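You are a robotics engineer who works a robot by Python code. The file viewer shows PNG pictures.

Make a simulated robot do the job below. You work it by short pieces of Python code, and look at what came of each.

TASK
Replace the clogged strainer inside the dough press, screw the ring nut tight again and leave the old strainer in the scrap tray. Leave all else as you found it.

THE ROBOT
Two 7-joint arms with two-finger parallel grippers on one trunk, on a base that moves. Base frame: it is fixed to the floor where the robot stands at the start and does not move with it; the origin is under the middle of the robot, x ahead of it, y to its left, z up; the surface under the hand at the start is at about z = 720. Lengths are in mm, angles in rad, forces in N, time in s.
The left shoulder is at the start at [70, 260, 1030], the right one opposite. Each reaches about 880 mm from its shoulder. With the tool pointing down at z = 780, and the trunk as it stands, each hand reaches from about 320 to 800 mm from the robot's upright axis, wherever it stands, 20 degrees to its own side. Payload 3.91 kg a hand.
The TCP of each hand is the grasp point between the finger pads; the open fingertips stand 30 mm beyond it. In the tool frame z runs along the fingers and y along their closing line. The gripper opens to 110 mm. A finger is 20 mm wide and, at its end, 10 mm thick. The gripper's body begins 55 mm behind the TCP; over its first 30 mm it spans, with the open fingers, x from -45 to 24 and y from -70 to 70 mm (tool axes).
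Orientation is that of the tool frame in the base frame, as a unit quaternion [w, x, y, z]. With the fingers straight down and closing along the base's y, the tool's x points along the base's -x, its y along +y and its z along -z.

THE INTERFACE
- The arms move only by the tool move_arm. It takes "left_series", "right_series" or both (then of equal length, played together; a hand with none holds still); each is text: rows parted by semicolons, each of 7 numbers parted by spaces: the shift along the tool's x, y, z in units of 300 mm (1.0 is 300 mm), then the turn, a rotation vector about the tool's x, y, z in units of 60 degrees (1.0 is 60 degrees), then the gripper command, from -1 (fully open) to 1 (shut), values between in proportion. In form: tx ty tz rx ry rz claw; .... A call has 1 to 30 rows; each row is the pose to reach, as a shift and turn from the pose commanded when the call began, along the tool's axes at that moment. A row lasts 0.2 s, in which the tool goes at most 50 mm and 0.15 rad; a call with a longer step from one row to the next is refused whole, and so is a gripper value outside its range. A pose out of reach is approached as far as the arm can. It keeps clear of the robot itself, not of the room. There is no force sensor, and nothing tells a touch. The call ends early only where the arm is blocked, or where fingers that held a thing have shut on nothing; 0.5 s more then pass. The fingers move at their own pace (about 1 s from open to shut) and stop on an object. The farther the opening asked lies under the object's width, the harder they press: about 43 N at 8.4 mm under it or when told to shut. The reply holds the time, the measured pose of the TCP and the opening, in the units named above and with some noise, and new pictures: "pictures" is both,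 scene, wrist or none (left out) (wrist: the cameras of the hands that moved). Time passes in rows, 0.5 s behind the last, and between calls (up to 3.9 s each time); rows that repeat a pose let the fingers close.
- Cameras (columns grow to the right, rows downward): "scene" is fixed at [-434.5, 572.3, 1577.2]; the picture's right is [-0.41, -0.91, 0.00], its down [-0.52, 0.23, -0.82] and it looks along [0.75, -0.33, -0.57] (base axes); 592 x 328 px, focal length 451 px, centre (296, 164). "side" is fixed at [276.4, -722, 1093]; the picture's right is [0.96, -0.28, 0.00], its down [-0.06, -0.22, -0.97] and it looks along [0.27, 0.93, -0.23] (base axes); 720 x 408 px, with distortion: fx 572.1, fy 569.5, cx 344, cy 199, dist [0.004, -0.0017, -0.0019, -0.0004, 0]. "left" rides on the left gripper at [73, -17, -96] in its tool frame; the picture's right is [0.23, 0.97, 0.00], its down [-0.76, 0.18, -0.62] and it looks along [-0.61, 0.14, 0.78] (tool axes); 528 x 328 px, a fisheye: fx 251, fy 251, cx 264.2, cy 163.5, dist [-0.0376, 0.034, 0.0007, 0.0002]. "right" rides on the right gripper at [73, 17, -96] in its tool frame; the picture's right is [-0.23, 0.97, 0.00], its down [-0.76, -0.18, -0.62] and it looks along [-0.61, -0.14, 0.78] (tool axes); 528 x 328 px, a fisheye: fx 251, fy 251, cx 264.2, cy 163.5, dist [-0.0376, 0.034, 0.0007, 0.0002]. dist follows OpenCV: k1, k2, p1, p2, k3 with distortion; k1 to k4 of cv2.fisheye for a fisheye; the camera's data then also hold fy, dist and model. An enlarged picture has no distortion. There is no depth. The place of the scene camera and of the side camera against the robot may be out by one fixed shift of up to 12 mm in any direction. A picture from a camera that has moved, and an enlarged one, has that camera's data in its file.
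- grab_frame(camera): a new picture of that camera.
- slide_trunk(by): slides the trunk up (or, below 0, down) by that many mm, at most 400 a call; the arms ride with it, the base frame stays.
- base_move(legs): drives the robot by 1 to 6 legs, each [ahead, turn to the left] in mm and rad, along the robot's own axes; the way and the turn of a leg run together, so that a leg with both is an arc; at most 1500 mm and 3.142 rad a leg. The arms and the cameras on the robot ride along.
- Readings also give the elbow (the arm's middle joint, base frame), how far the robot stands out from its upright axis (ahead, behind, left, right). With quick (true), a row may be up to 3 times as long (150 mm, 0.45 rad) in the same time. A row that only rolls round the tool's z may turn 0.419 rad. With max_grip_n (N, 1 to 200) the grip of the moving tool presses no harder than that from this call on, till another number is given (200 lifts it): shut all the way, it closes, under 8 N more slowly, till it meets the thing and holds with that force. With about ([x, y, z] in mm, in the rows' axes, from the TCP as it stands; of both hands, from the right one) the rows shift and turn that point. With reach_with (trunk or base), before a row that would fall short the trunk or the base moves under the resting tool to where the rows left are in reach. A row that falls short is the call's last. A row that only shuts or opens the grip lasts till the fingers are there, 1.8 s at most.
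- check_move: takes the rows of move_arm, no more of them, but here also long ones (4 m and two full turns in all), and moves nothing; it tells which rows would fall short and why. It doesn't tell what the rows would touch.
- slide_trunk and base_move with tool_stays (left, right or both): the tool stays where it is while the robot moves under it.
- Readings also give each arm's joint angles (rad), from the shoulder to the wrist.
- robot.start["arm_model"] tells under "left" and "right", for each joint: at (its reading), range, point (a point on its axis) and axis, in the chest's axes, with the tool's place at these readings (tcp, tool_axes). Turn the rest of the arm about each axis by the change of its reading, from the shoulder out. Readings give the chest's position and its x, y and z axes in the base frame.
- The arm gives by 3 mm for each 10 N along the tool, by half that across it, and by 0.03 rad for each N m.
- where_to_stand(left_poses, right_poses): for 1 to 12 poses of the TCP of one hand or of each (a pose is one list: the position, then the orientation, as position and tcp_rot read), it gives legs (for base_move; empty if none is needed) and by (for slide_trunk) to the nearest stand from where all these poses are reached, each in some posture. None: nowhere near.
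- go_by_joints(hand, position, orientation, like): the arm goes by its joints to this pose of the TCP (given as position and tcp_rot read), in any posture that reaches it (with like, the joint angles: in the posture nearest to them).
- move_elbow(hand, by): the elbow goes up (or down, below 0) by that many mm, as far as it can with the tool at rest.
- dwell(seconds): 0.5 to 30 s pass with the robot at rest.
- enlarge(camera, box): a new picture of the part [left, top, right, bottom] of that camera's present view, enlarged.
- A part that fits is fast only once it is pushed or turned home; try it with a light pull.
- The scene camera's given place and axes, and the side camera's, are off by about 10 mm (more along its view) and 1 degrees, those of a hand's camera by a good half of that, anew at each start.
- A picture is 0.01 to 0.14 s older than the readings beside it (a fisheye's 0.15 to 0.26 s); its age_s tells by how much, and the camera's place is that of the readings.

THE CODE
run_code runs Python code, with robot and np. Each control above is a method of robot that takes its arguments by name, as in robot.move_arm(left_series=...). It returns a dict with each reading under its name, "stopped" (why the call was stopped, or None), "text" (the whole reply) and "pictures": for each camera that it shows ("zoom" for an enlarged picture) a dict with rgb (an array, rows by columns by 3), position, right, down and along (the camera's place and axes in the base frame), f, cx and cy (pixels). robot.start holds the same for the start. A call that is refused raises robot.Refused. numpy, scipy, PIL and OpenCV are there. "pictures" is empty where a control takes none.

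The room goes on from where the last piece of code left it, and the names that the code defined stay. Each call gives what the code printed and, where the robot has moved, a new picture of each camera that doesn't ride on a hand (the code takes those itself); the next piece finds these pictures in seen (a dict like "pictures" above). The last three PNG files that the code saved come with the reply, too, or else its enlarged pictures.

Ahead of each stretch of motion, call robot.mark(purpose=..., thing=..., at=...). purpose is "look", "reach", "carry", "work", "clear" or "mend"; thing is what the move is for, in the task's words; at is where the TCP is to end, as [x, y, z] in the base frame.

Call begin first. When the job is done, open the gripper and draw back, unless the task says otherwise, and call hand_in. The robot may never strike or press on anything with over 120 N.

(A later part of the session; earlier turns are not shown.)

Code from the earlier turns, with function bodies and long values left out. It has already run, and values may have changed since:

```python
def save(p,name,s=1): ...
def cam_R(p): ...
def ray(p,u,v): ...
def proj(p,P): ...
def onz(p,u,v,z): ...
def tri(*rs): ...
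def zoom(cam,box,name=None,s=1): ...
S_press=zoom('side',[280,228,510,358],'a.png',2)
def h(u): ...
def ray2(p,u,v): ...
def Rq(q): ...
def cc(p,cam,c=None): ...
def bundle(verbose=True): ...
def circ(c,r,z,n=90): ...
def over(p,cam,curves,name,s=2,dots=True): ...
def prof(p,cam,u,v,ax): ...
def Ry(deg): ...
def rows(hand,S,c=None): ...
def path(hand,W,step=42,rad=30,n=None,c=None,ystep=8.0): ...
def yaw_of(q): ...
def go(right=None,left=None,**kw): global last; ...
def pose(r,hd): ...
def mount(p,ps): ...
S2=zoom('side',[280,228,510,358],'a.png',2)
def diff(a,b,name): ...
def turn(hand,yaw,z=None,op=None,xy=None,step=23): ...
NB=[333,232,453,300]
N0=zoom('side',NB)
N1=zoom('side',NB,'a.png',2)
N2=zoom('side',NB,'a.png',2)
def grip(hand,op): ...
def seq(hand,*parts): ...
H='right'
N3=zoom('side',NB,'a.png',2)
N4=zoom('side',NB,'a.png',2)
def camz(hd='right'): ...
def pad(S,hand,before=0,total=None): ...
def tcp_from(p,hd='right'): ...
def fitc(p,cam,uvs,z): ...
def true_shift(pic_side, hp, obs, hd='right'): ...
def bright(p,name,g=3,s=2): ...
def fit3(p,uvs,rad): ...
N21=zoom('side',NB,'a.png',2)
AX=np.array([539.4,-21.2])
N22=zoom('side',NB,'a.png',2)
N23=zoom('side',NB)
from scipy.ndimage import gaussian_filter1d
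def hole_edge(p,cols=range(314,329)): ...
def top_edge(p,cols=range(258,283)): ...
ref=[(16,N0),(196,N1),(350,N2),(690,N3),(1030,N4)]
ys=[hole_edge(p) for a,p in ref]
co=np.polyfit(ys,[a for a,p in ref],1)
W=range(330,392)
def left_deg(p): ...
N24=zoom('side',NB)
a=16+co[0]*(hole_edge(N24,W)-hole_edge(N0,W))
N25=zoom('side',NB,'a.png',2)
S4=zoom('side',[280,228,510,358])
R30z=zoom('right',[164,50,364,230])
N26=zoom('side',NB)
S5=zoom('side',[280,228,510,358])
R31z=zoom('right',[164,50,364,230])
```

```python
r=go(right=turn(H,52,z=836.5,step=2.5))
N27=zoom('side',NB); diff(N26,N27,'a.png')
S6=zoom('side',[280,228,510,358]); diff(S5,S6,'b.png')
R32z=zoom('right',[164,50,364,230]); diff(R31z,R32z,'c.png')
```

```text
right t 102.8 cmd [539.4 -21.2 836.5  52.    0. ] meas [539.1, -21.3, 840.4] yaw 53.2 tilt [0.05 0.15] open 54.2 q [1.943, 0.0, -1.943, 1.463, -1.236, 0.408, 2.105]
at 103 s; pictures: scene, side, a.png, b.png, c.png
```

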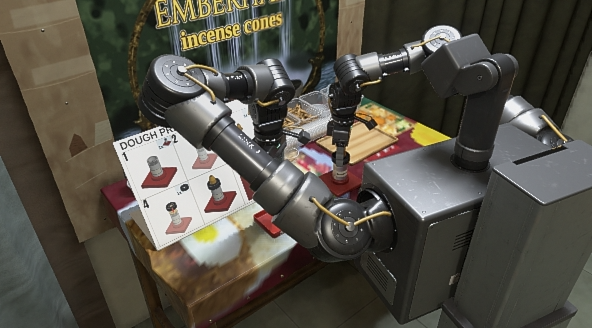

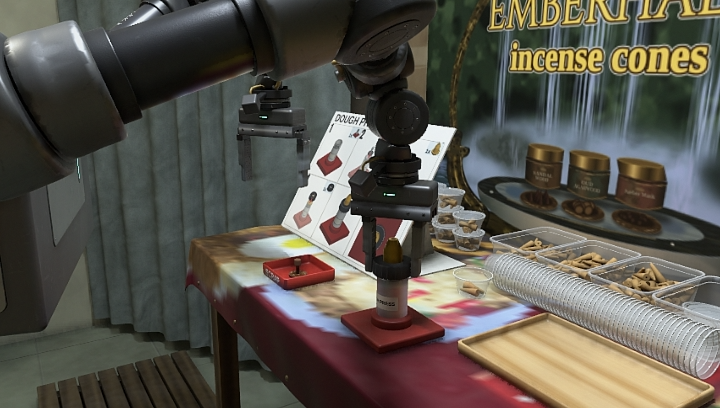

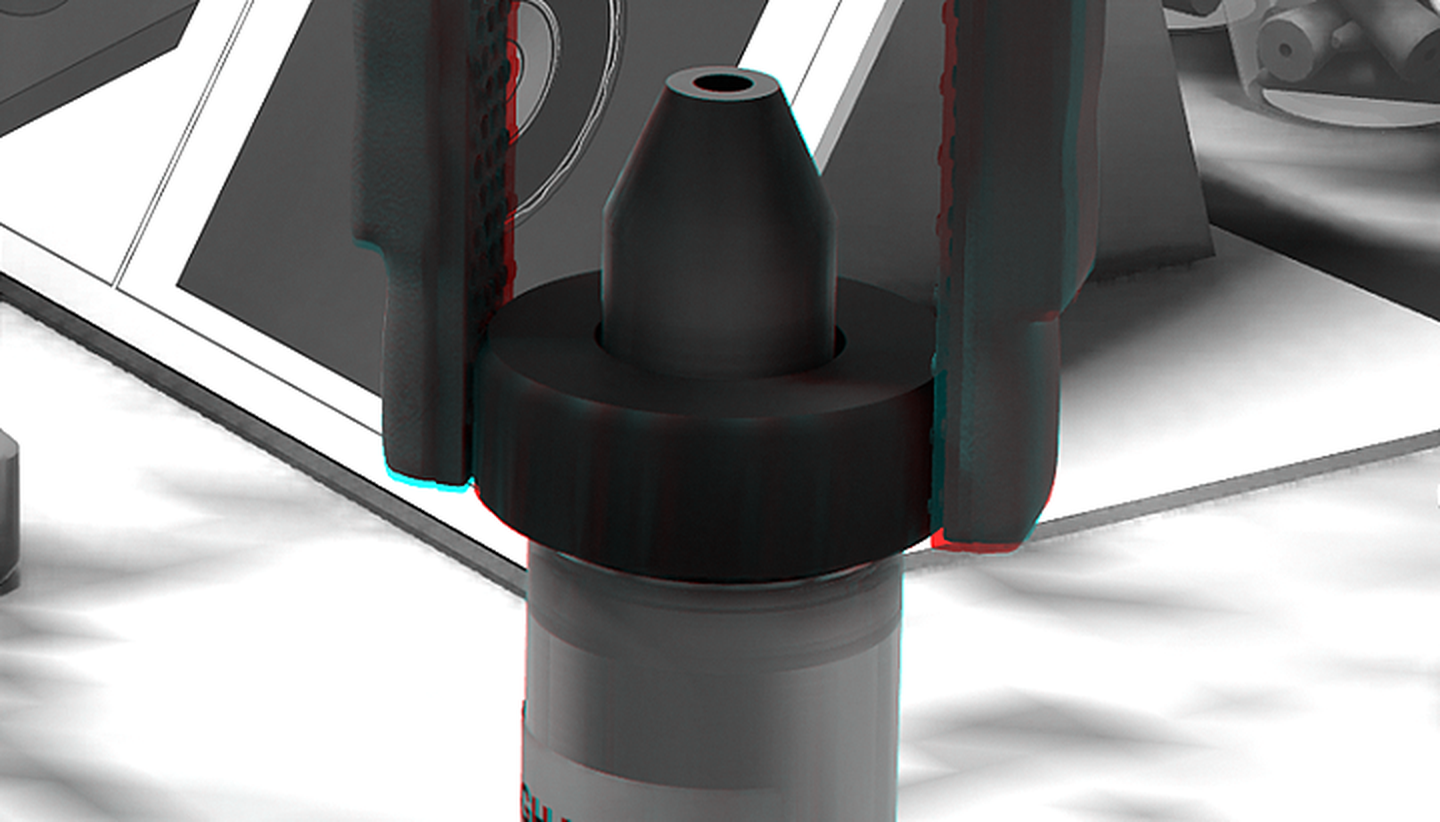

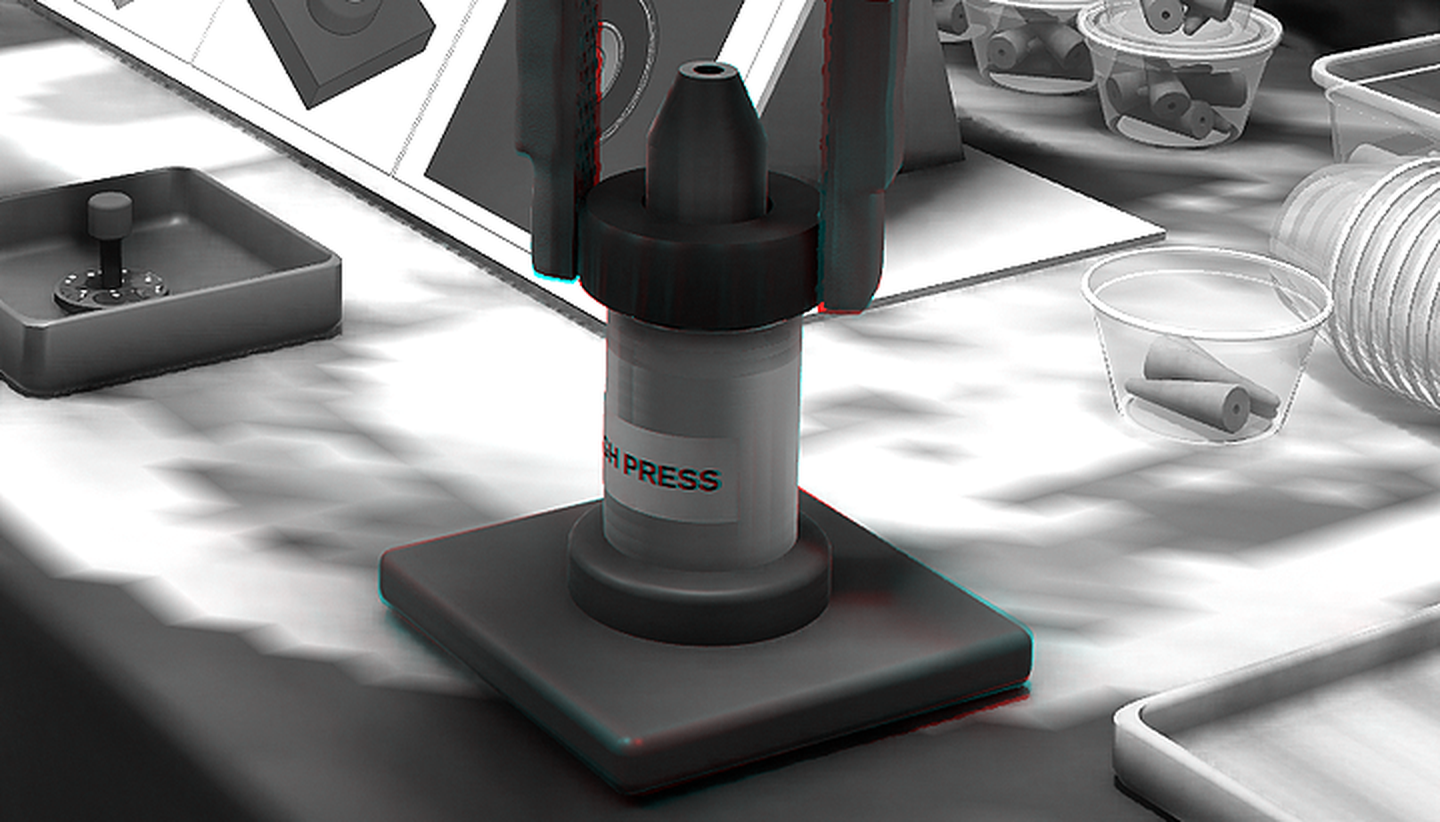

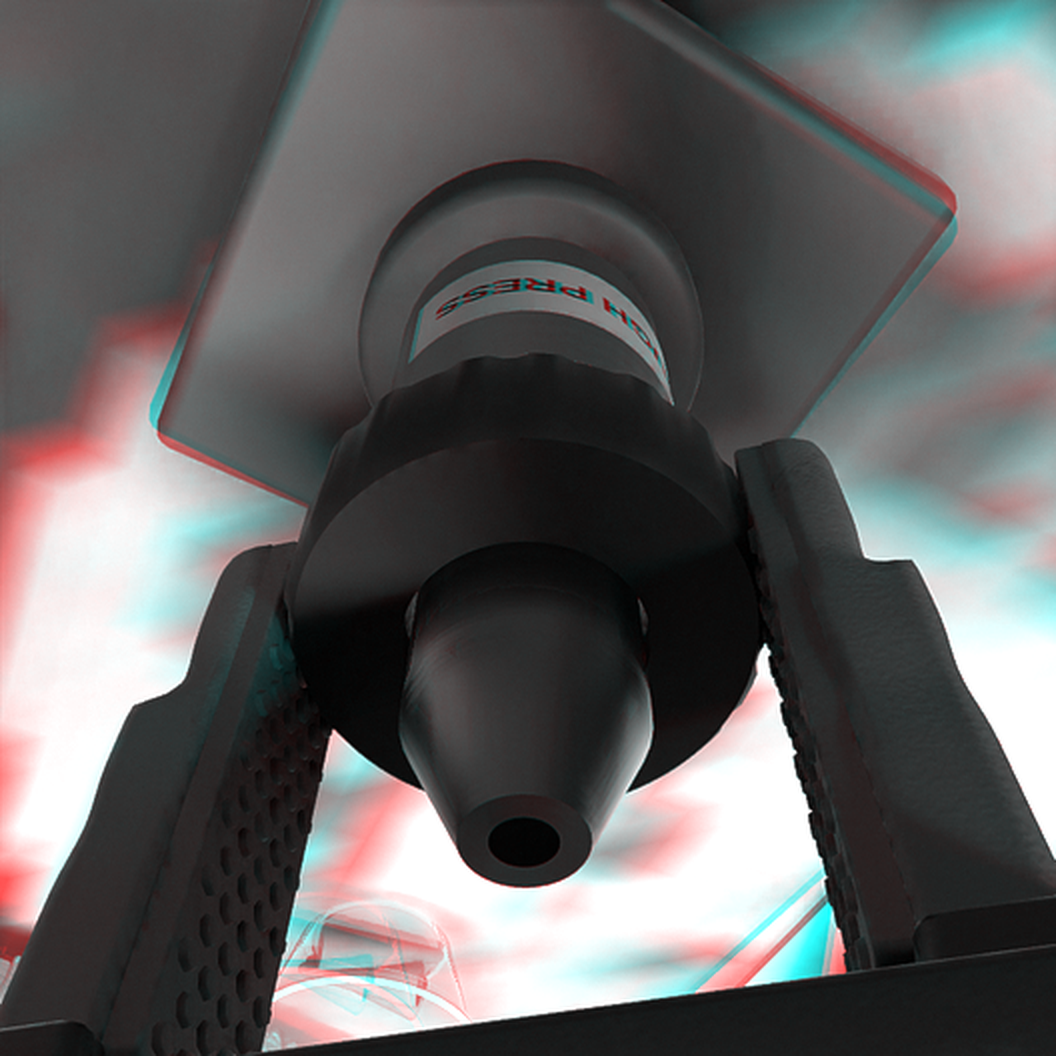

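```python
r=go(right=[[*AX,834,52,0],[*AX,832.5,51,0],[*AX,832.5,48,0],[*AX,832.5,45,0]])
N28=zoom('side',NB); diff(N27,N28,'a.png')
S7=zoom('side',[280,228,510,358]); diff(S6,S7,'b.png')
R33z=zoom('right',[164,50,364,230]); diff(R32z,R33z,'c.png')
```

```text
right t 103.9 cmd [539.4 -21.2 832.5  45.    0. ] meas [539.2, -20.5, 840.0] yaw 47.5 tilt [ 0.26 -0.01] open 54.3 q [1.95, -0.003, -1.95, 1.463, -1.232, 0.414, 2.208]
at 104 s; pictures: scene, side, a.png, b.png, c.png
```

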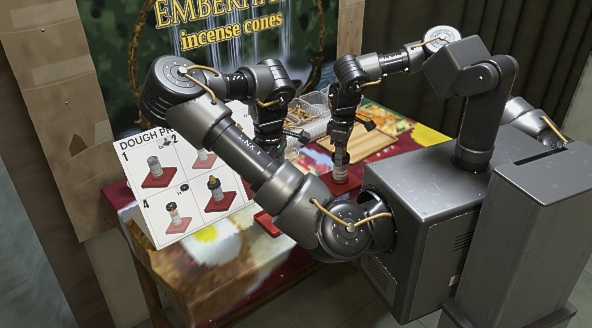

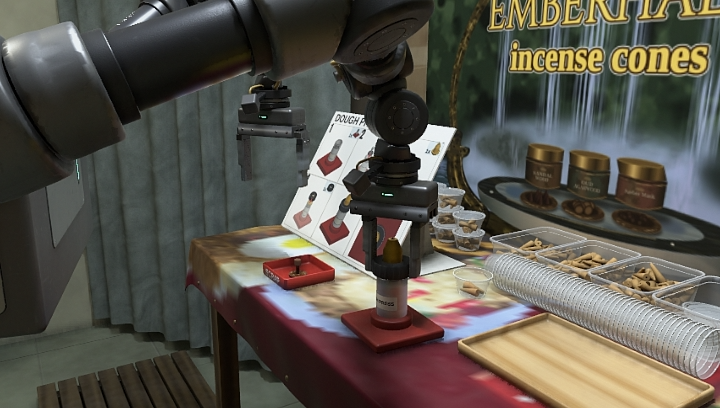

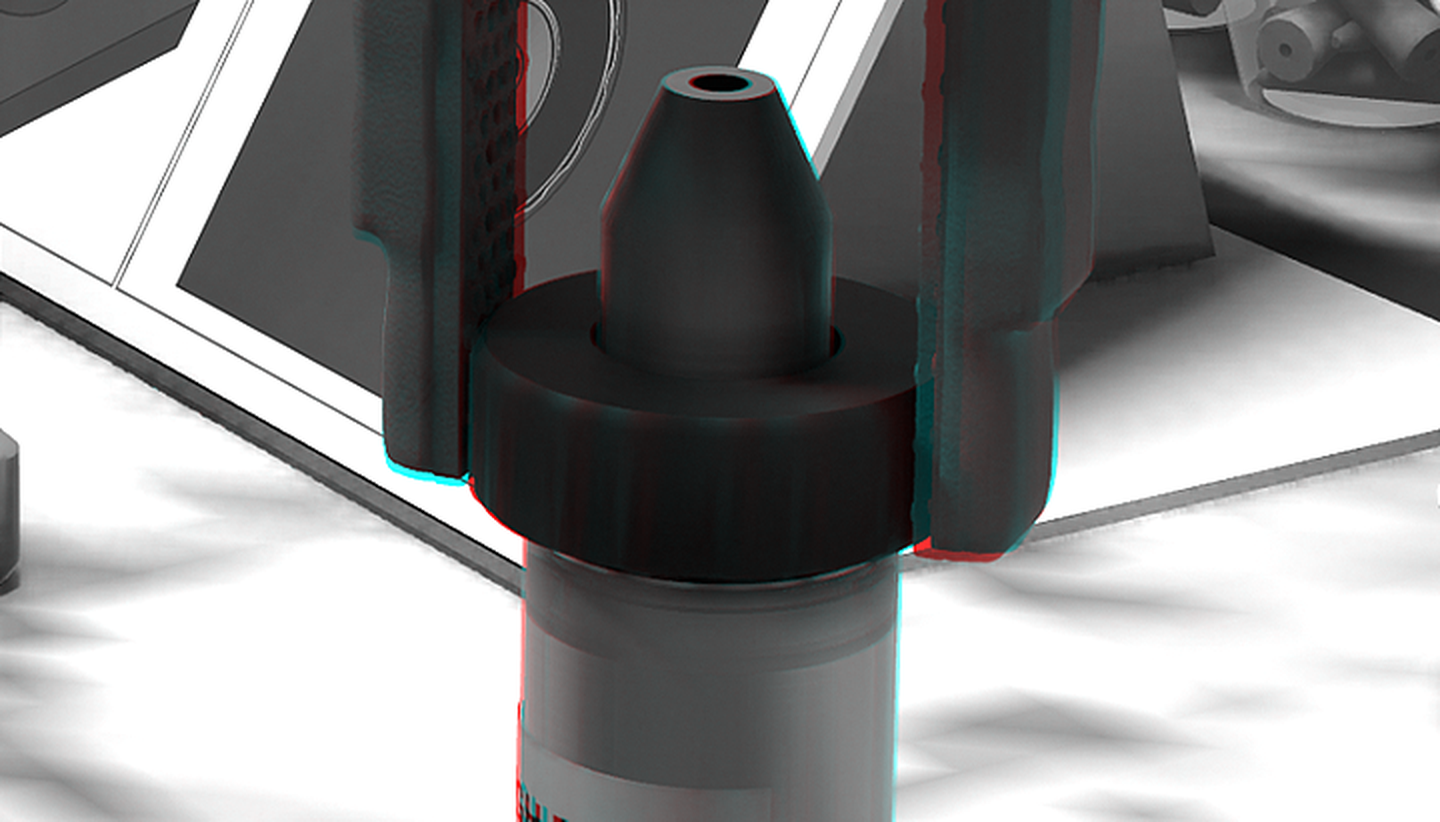

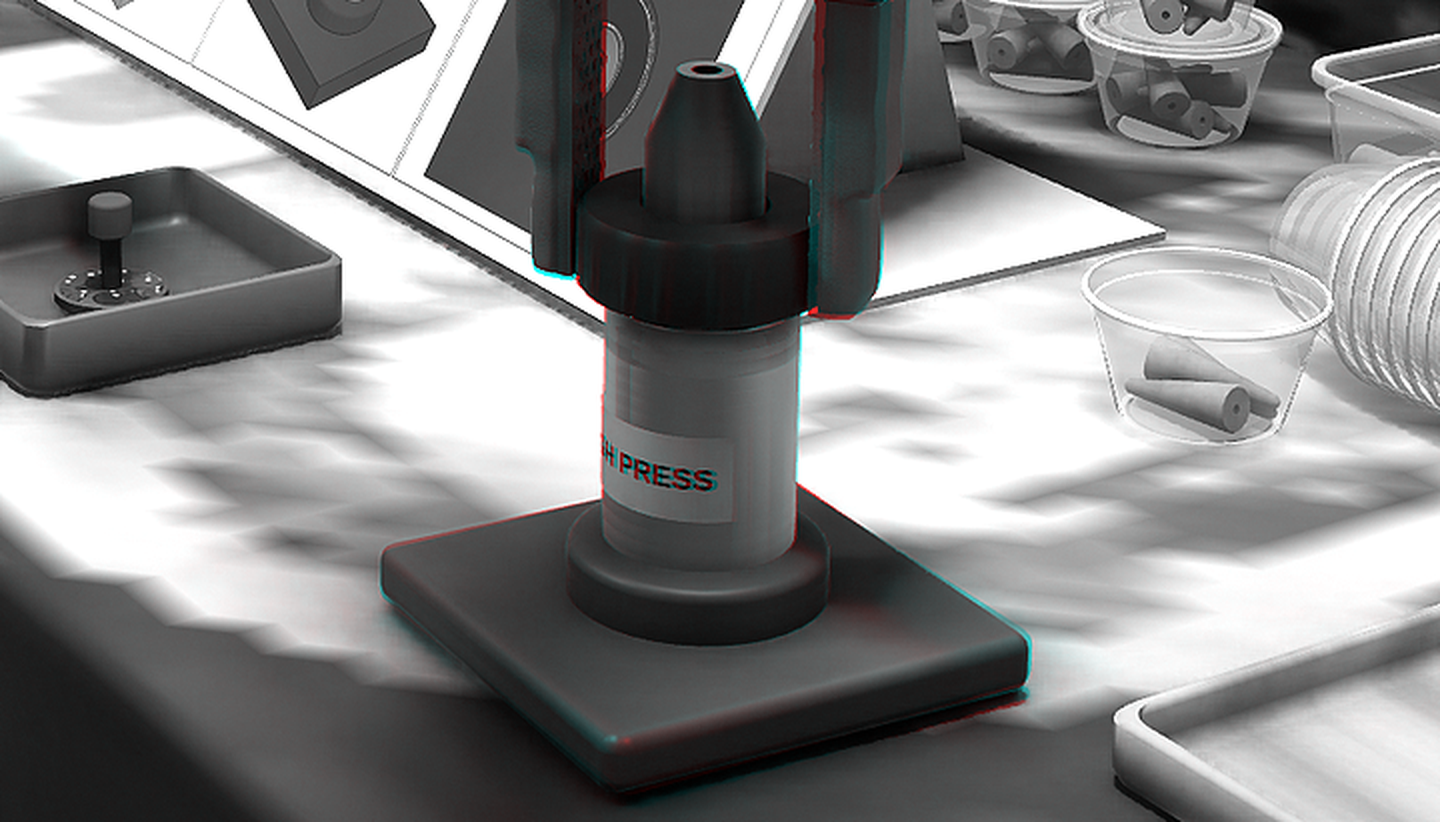

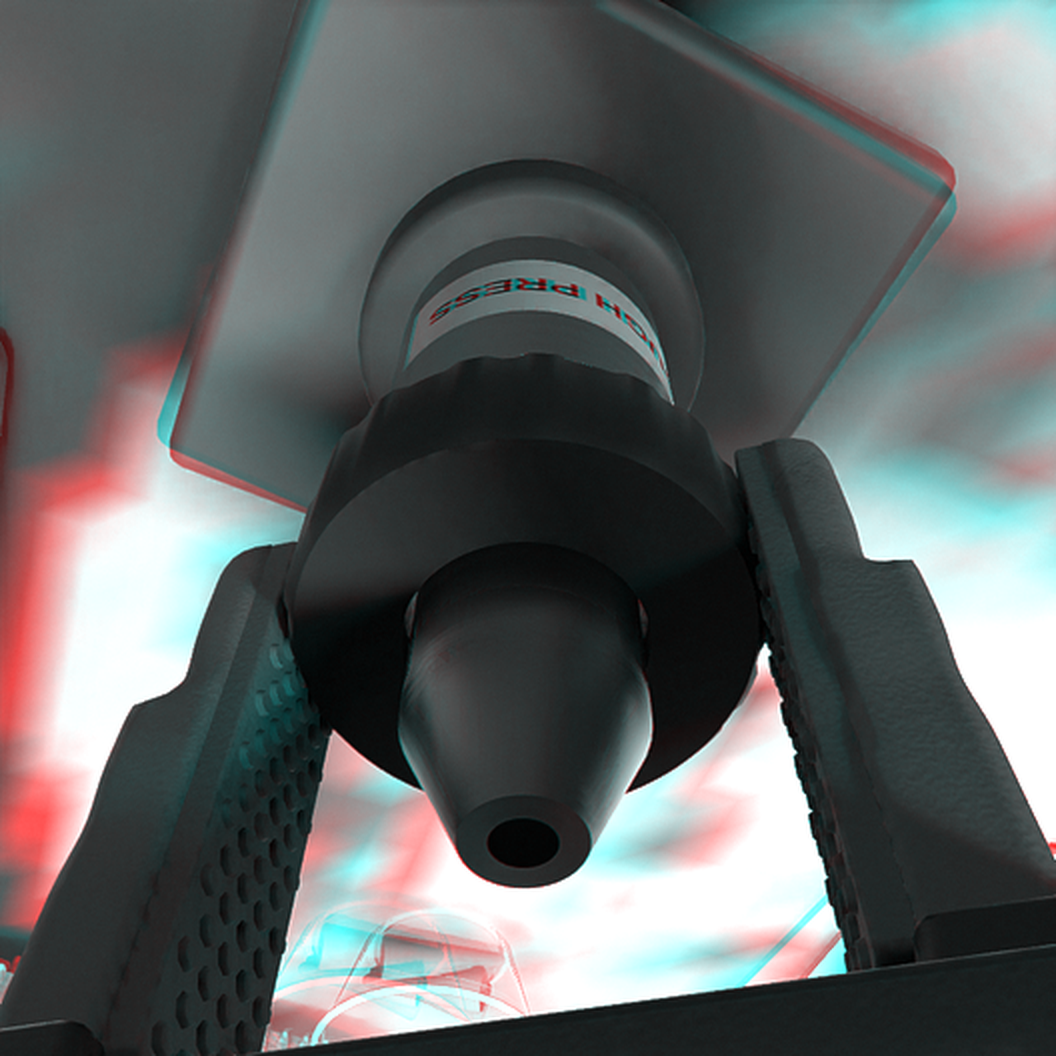

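```python
robot.mark(purpose='clear',thing='ring nut',at=[520,-170,985])
r=go(right=[[*AX,840.3,47,0],[*AX,840.3,47,76]])
r=go(right=path(H,[[*AX,925,47,100],[520,-170,985,30,110]],rad=22,step=38))
N29=zoom('side',NB); diff(N0,N29,'a.png'); print('left',left_deg(N29),16+co[0]*(hole_edge(N29,range(327,389))-hole_edge(N0,W)))
S8=zoom('side',[280,228,510,358],'b.png',2); diff(S_press,S8,'c.png')
```

```text
right t 104.8 cmd [539.4 -21.2 840.3  47.   76. ] meas [539.7, -19.9, 841.7] yaw 46.9 tilt [0.21 0.09] open 76.6 q [1.951, -0.005, -1.944, 1.463, -1.236, 0.414, 2.218]
right t 107.1 cmd [ 520. -170.  985.   30.  110.] meas [522.5, -169.7, 984.8] yaw 30.0 tilt [0.3 0.2] open 109.4 q [2.334, 0.314, -2.082, 1.691, -1.244, 0.681, 2.351]
left 156.8416164970413 180.4178757156273
at 107 s; pictures: scene, side, a.png, b.png, c.png
```

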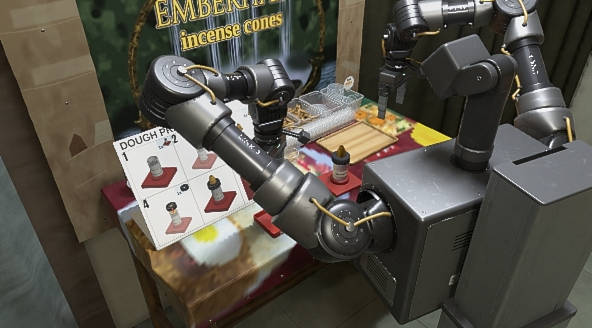

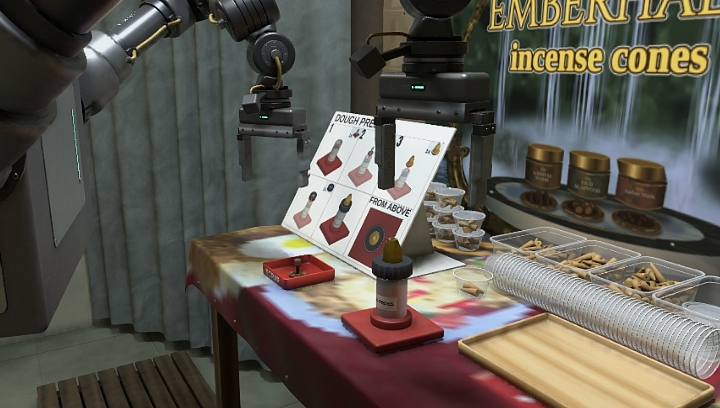

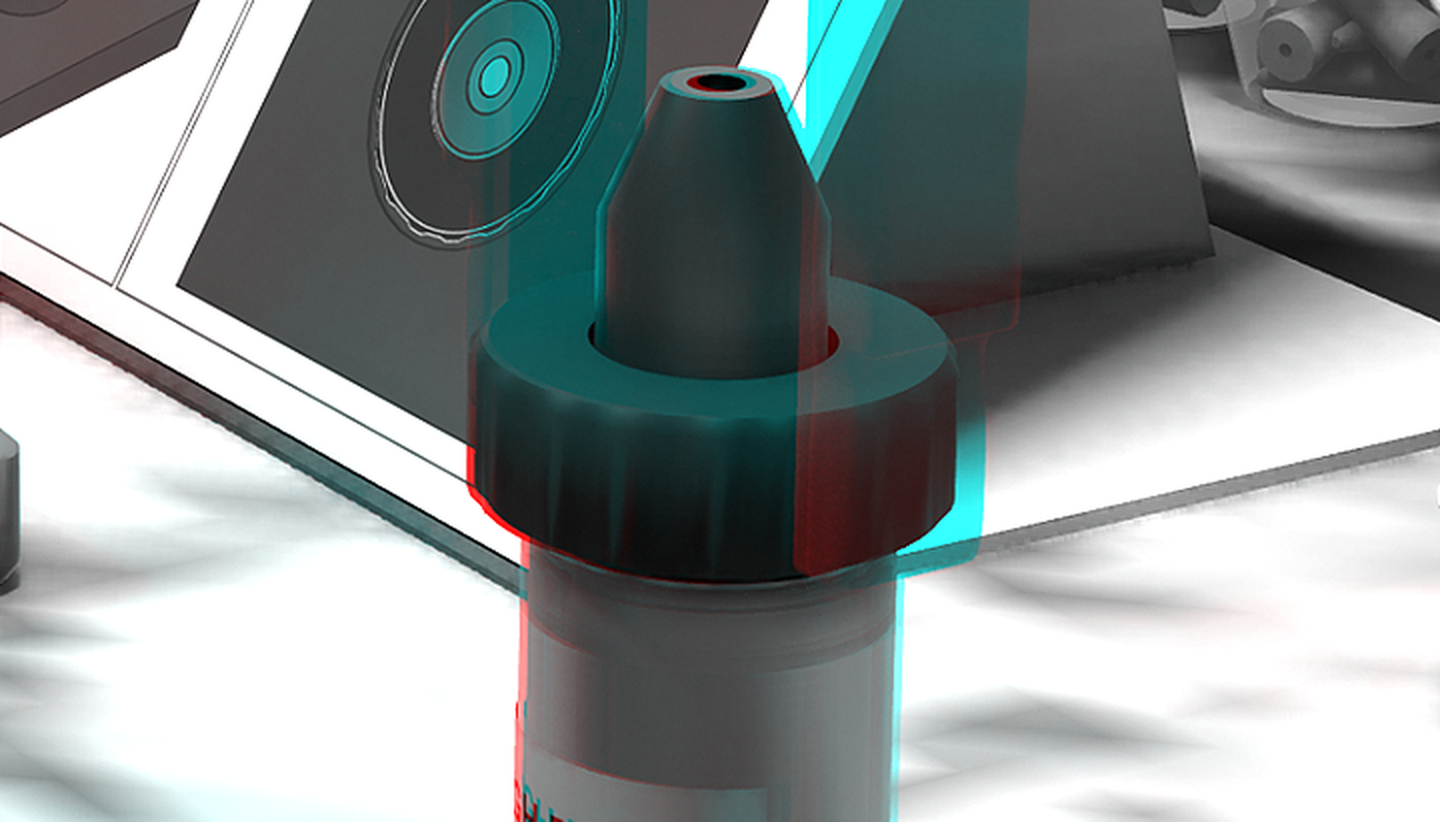

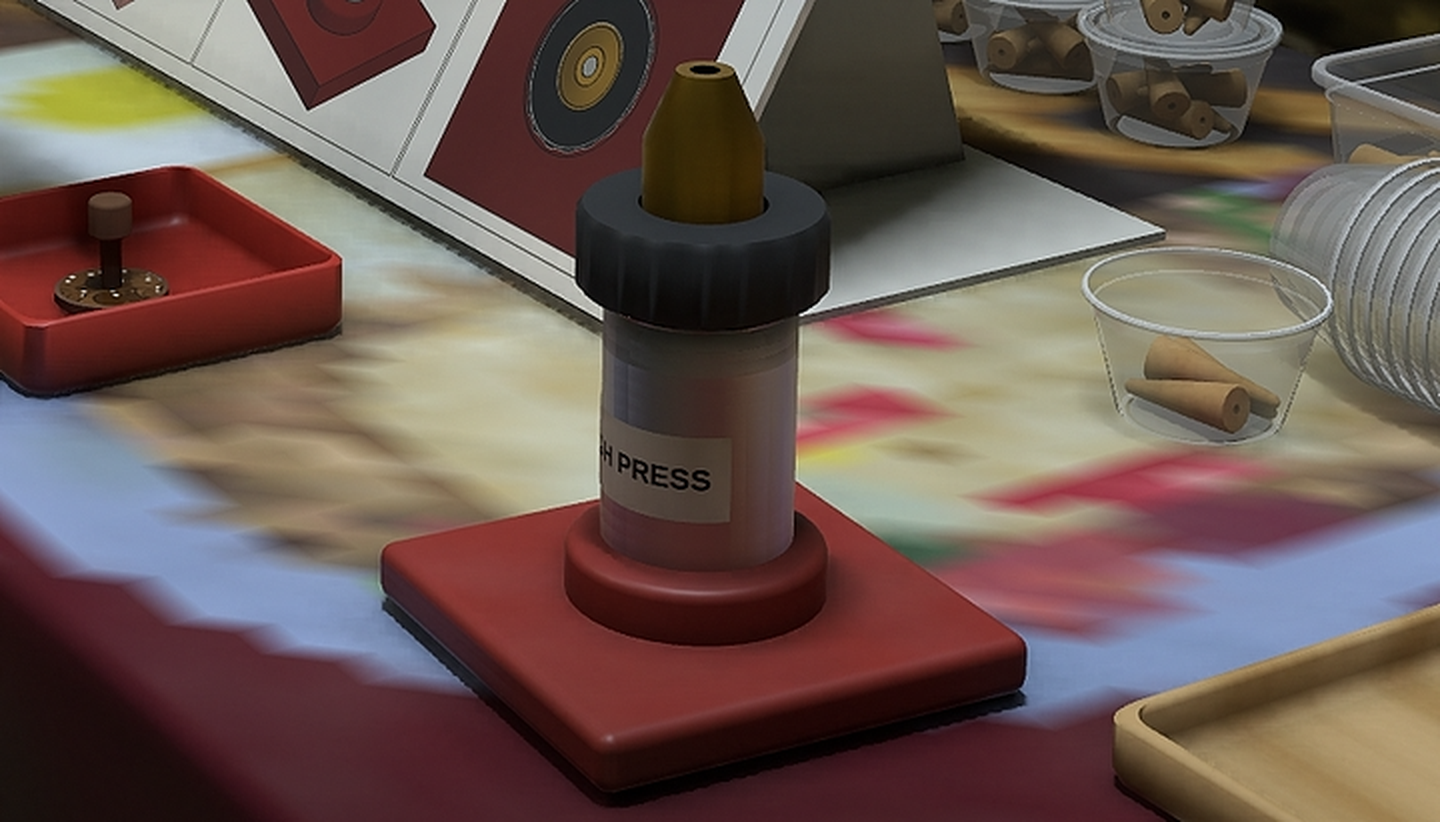

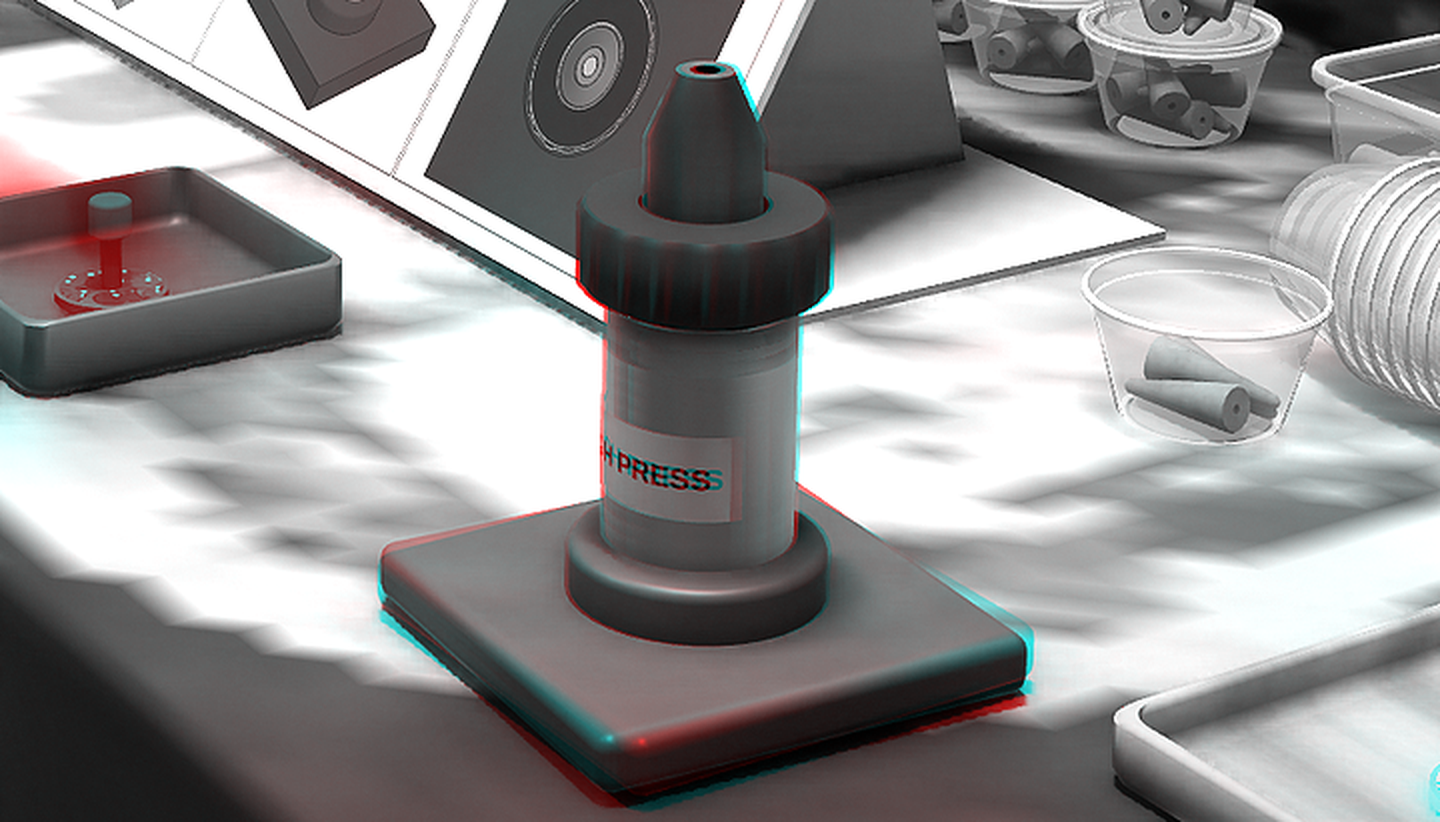

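```python
from scipy.ndimage import shift as ndshift
from scipy.optimize import minimize
def reg(a,b,box):
    A=np.asarray(a['rgb']).astype(float);B=np.asarray(b['rgb']).astype(float); x0,y0,x1,y1=box
    A=A[y0:y1,x0:x1]; B=B[y0-8:y1+8,x0-8:x1+8]
    f=lambda s:-np.corrcoef(A.ravel(),np.dstack([ndshift(B[...,c],(-s[1],-s[0]),order=3) for c in range(3)])[8:-8,8:-8].ravel())[0,1]
    s=minimize(f,[-2,.3],method='Nelder-Mead'); return s.x,round(-s.fun,3)
print('nut top edge',reg(S_press,S8,(316,94,392,118)))
print('nut bottom edge',reg(S_press,S8,(310,154,396,167)))
print('nozzle tip',reg(S_press,S8,(344,31,368,41)))
print('collar',reg(S_press,S8,(288,278,412,325)),'(px; 2.2 px per mm, +y is down)')
```

```text
nut top edge (array([-2.36,  0.3 ]), np.float64(0.989))
nut bottom edge (array([-2.28,  0.27]), np.float64(0.936))
nozzle tip (array([-2.77,  0.38]), np.float64(0.968))
collar (array([-2.15,  0.32]), np.float64(0.997)) (px; 2.2 px per mm, +y is down)
at 107 s; pictures: none, as the robot has not moved
```

Request:
hand_in()

```text
Handed in.
```

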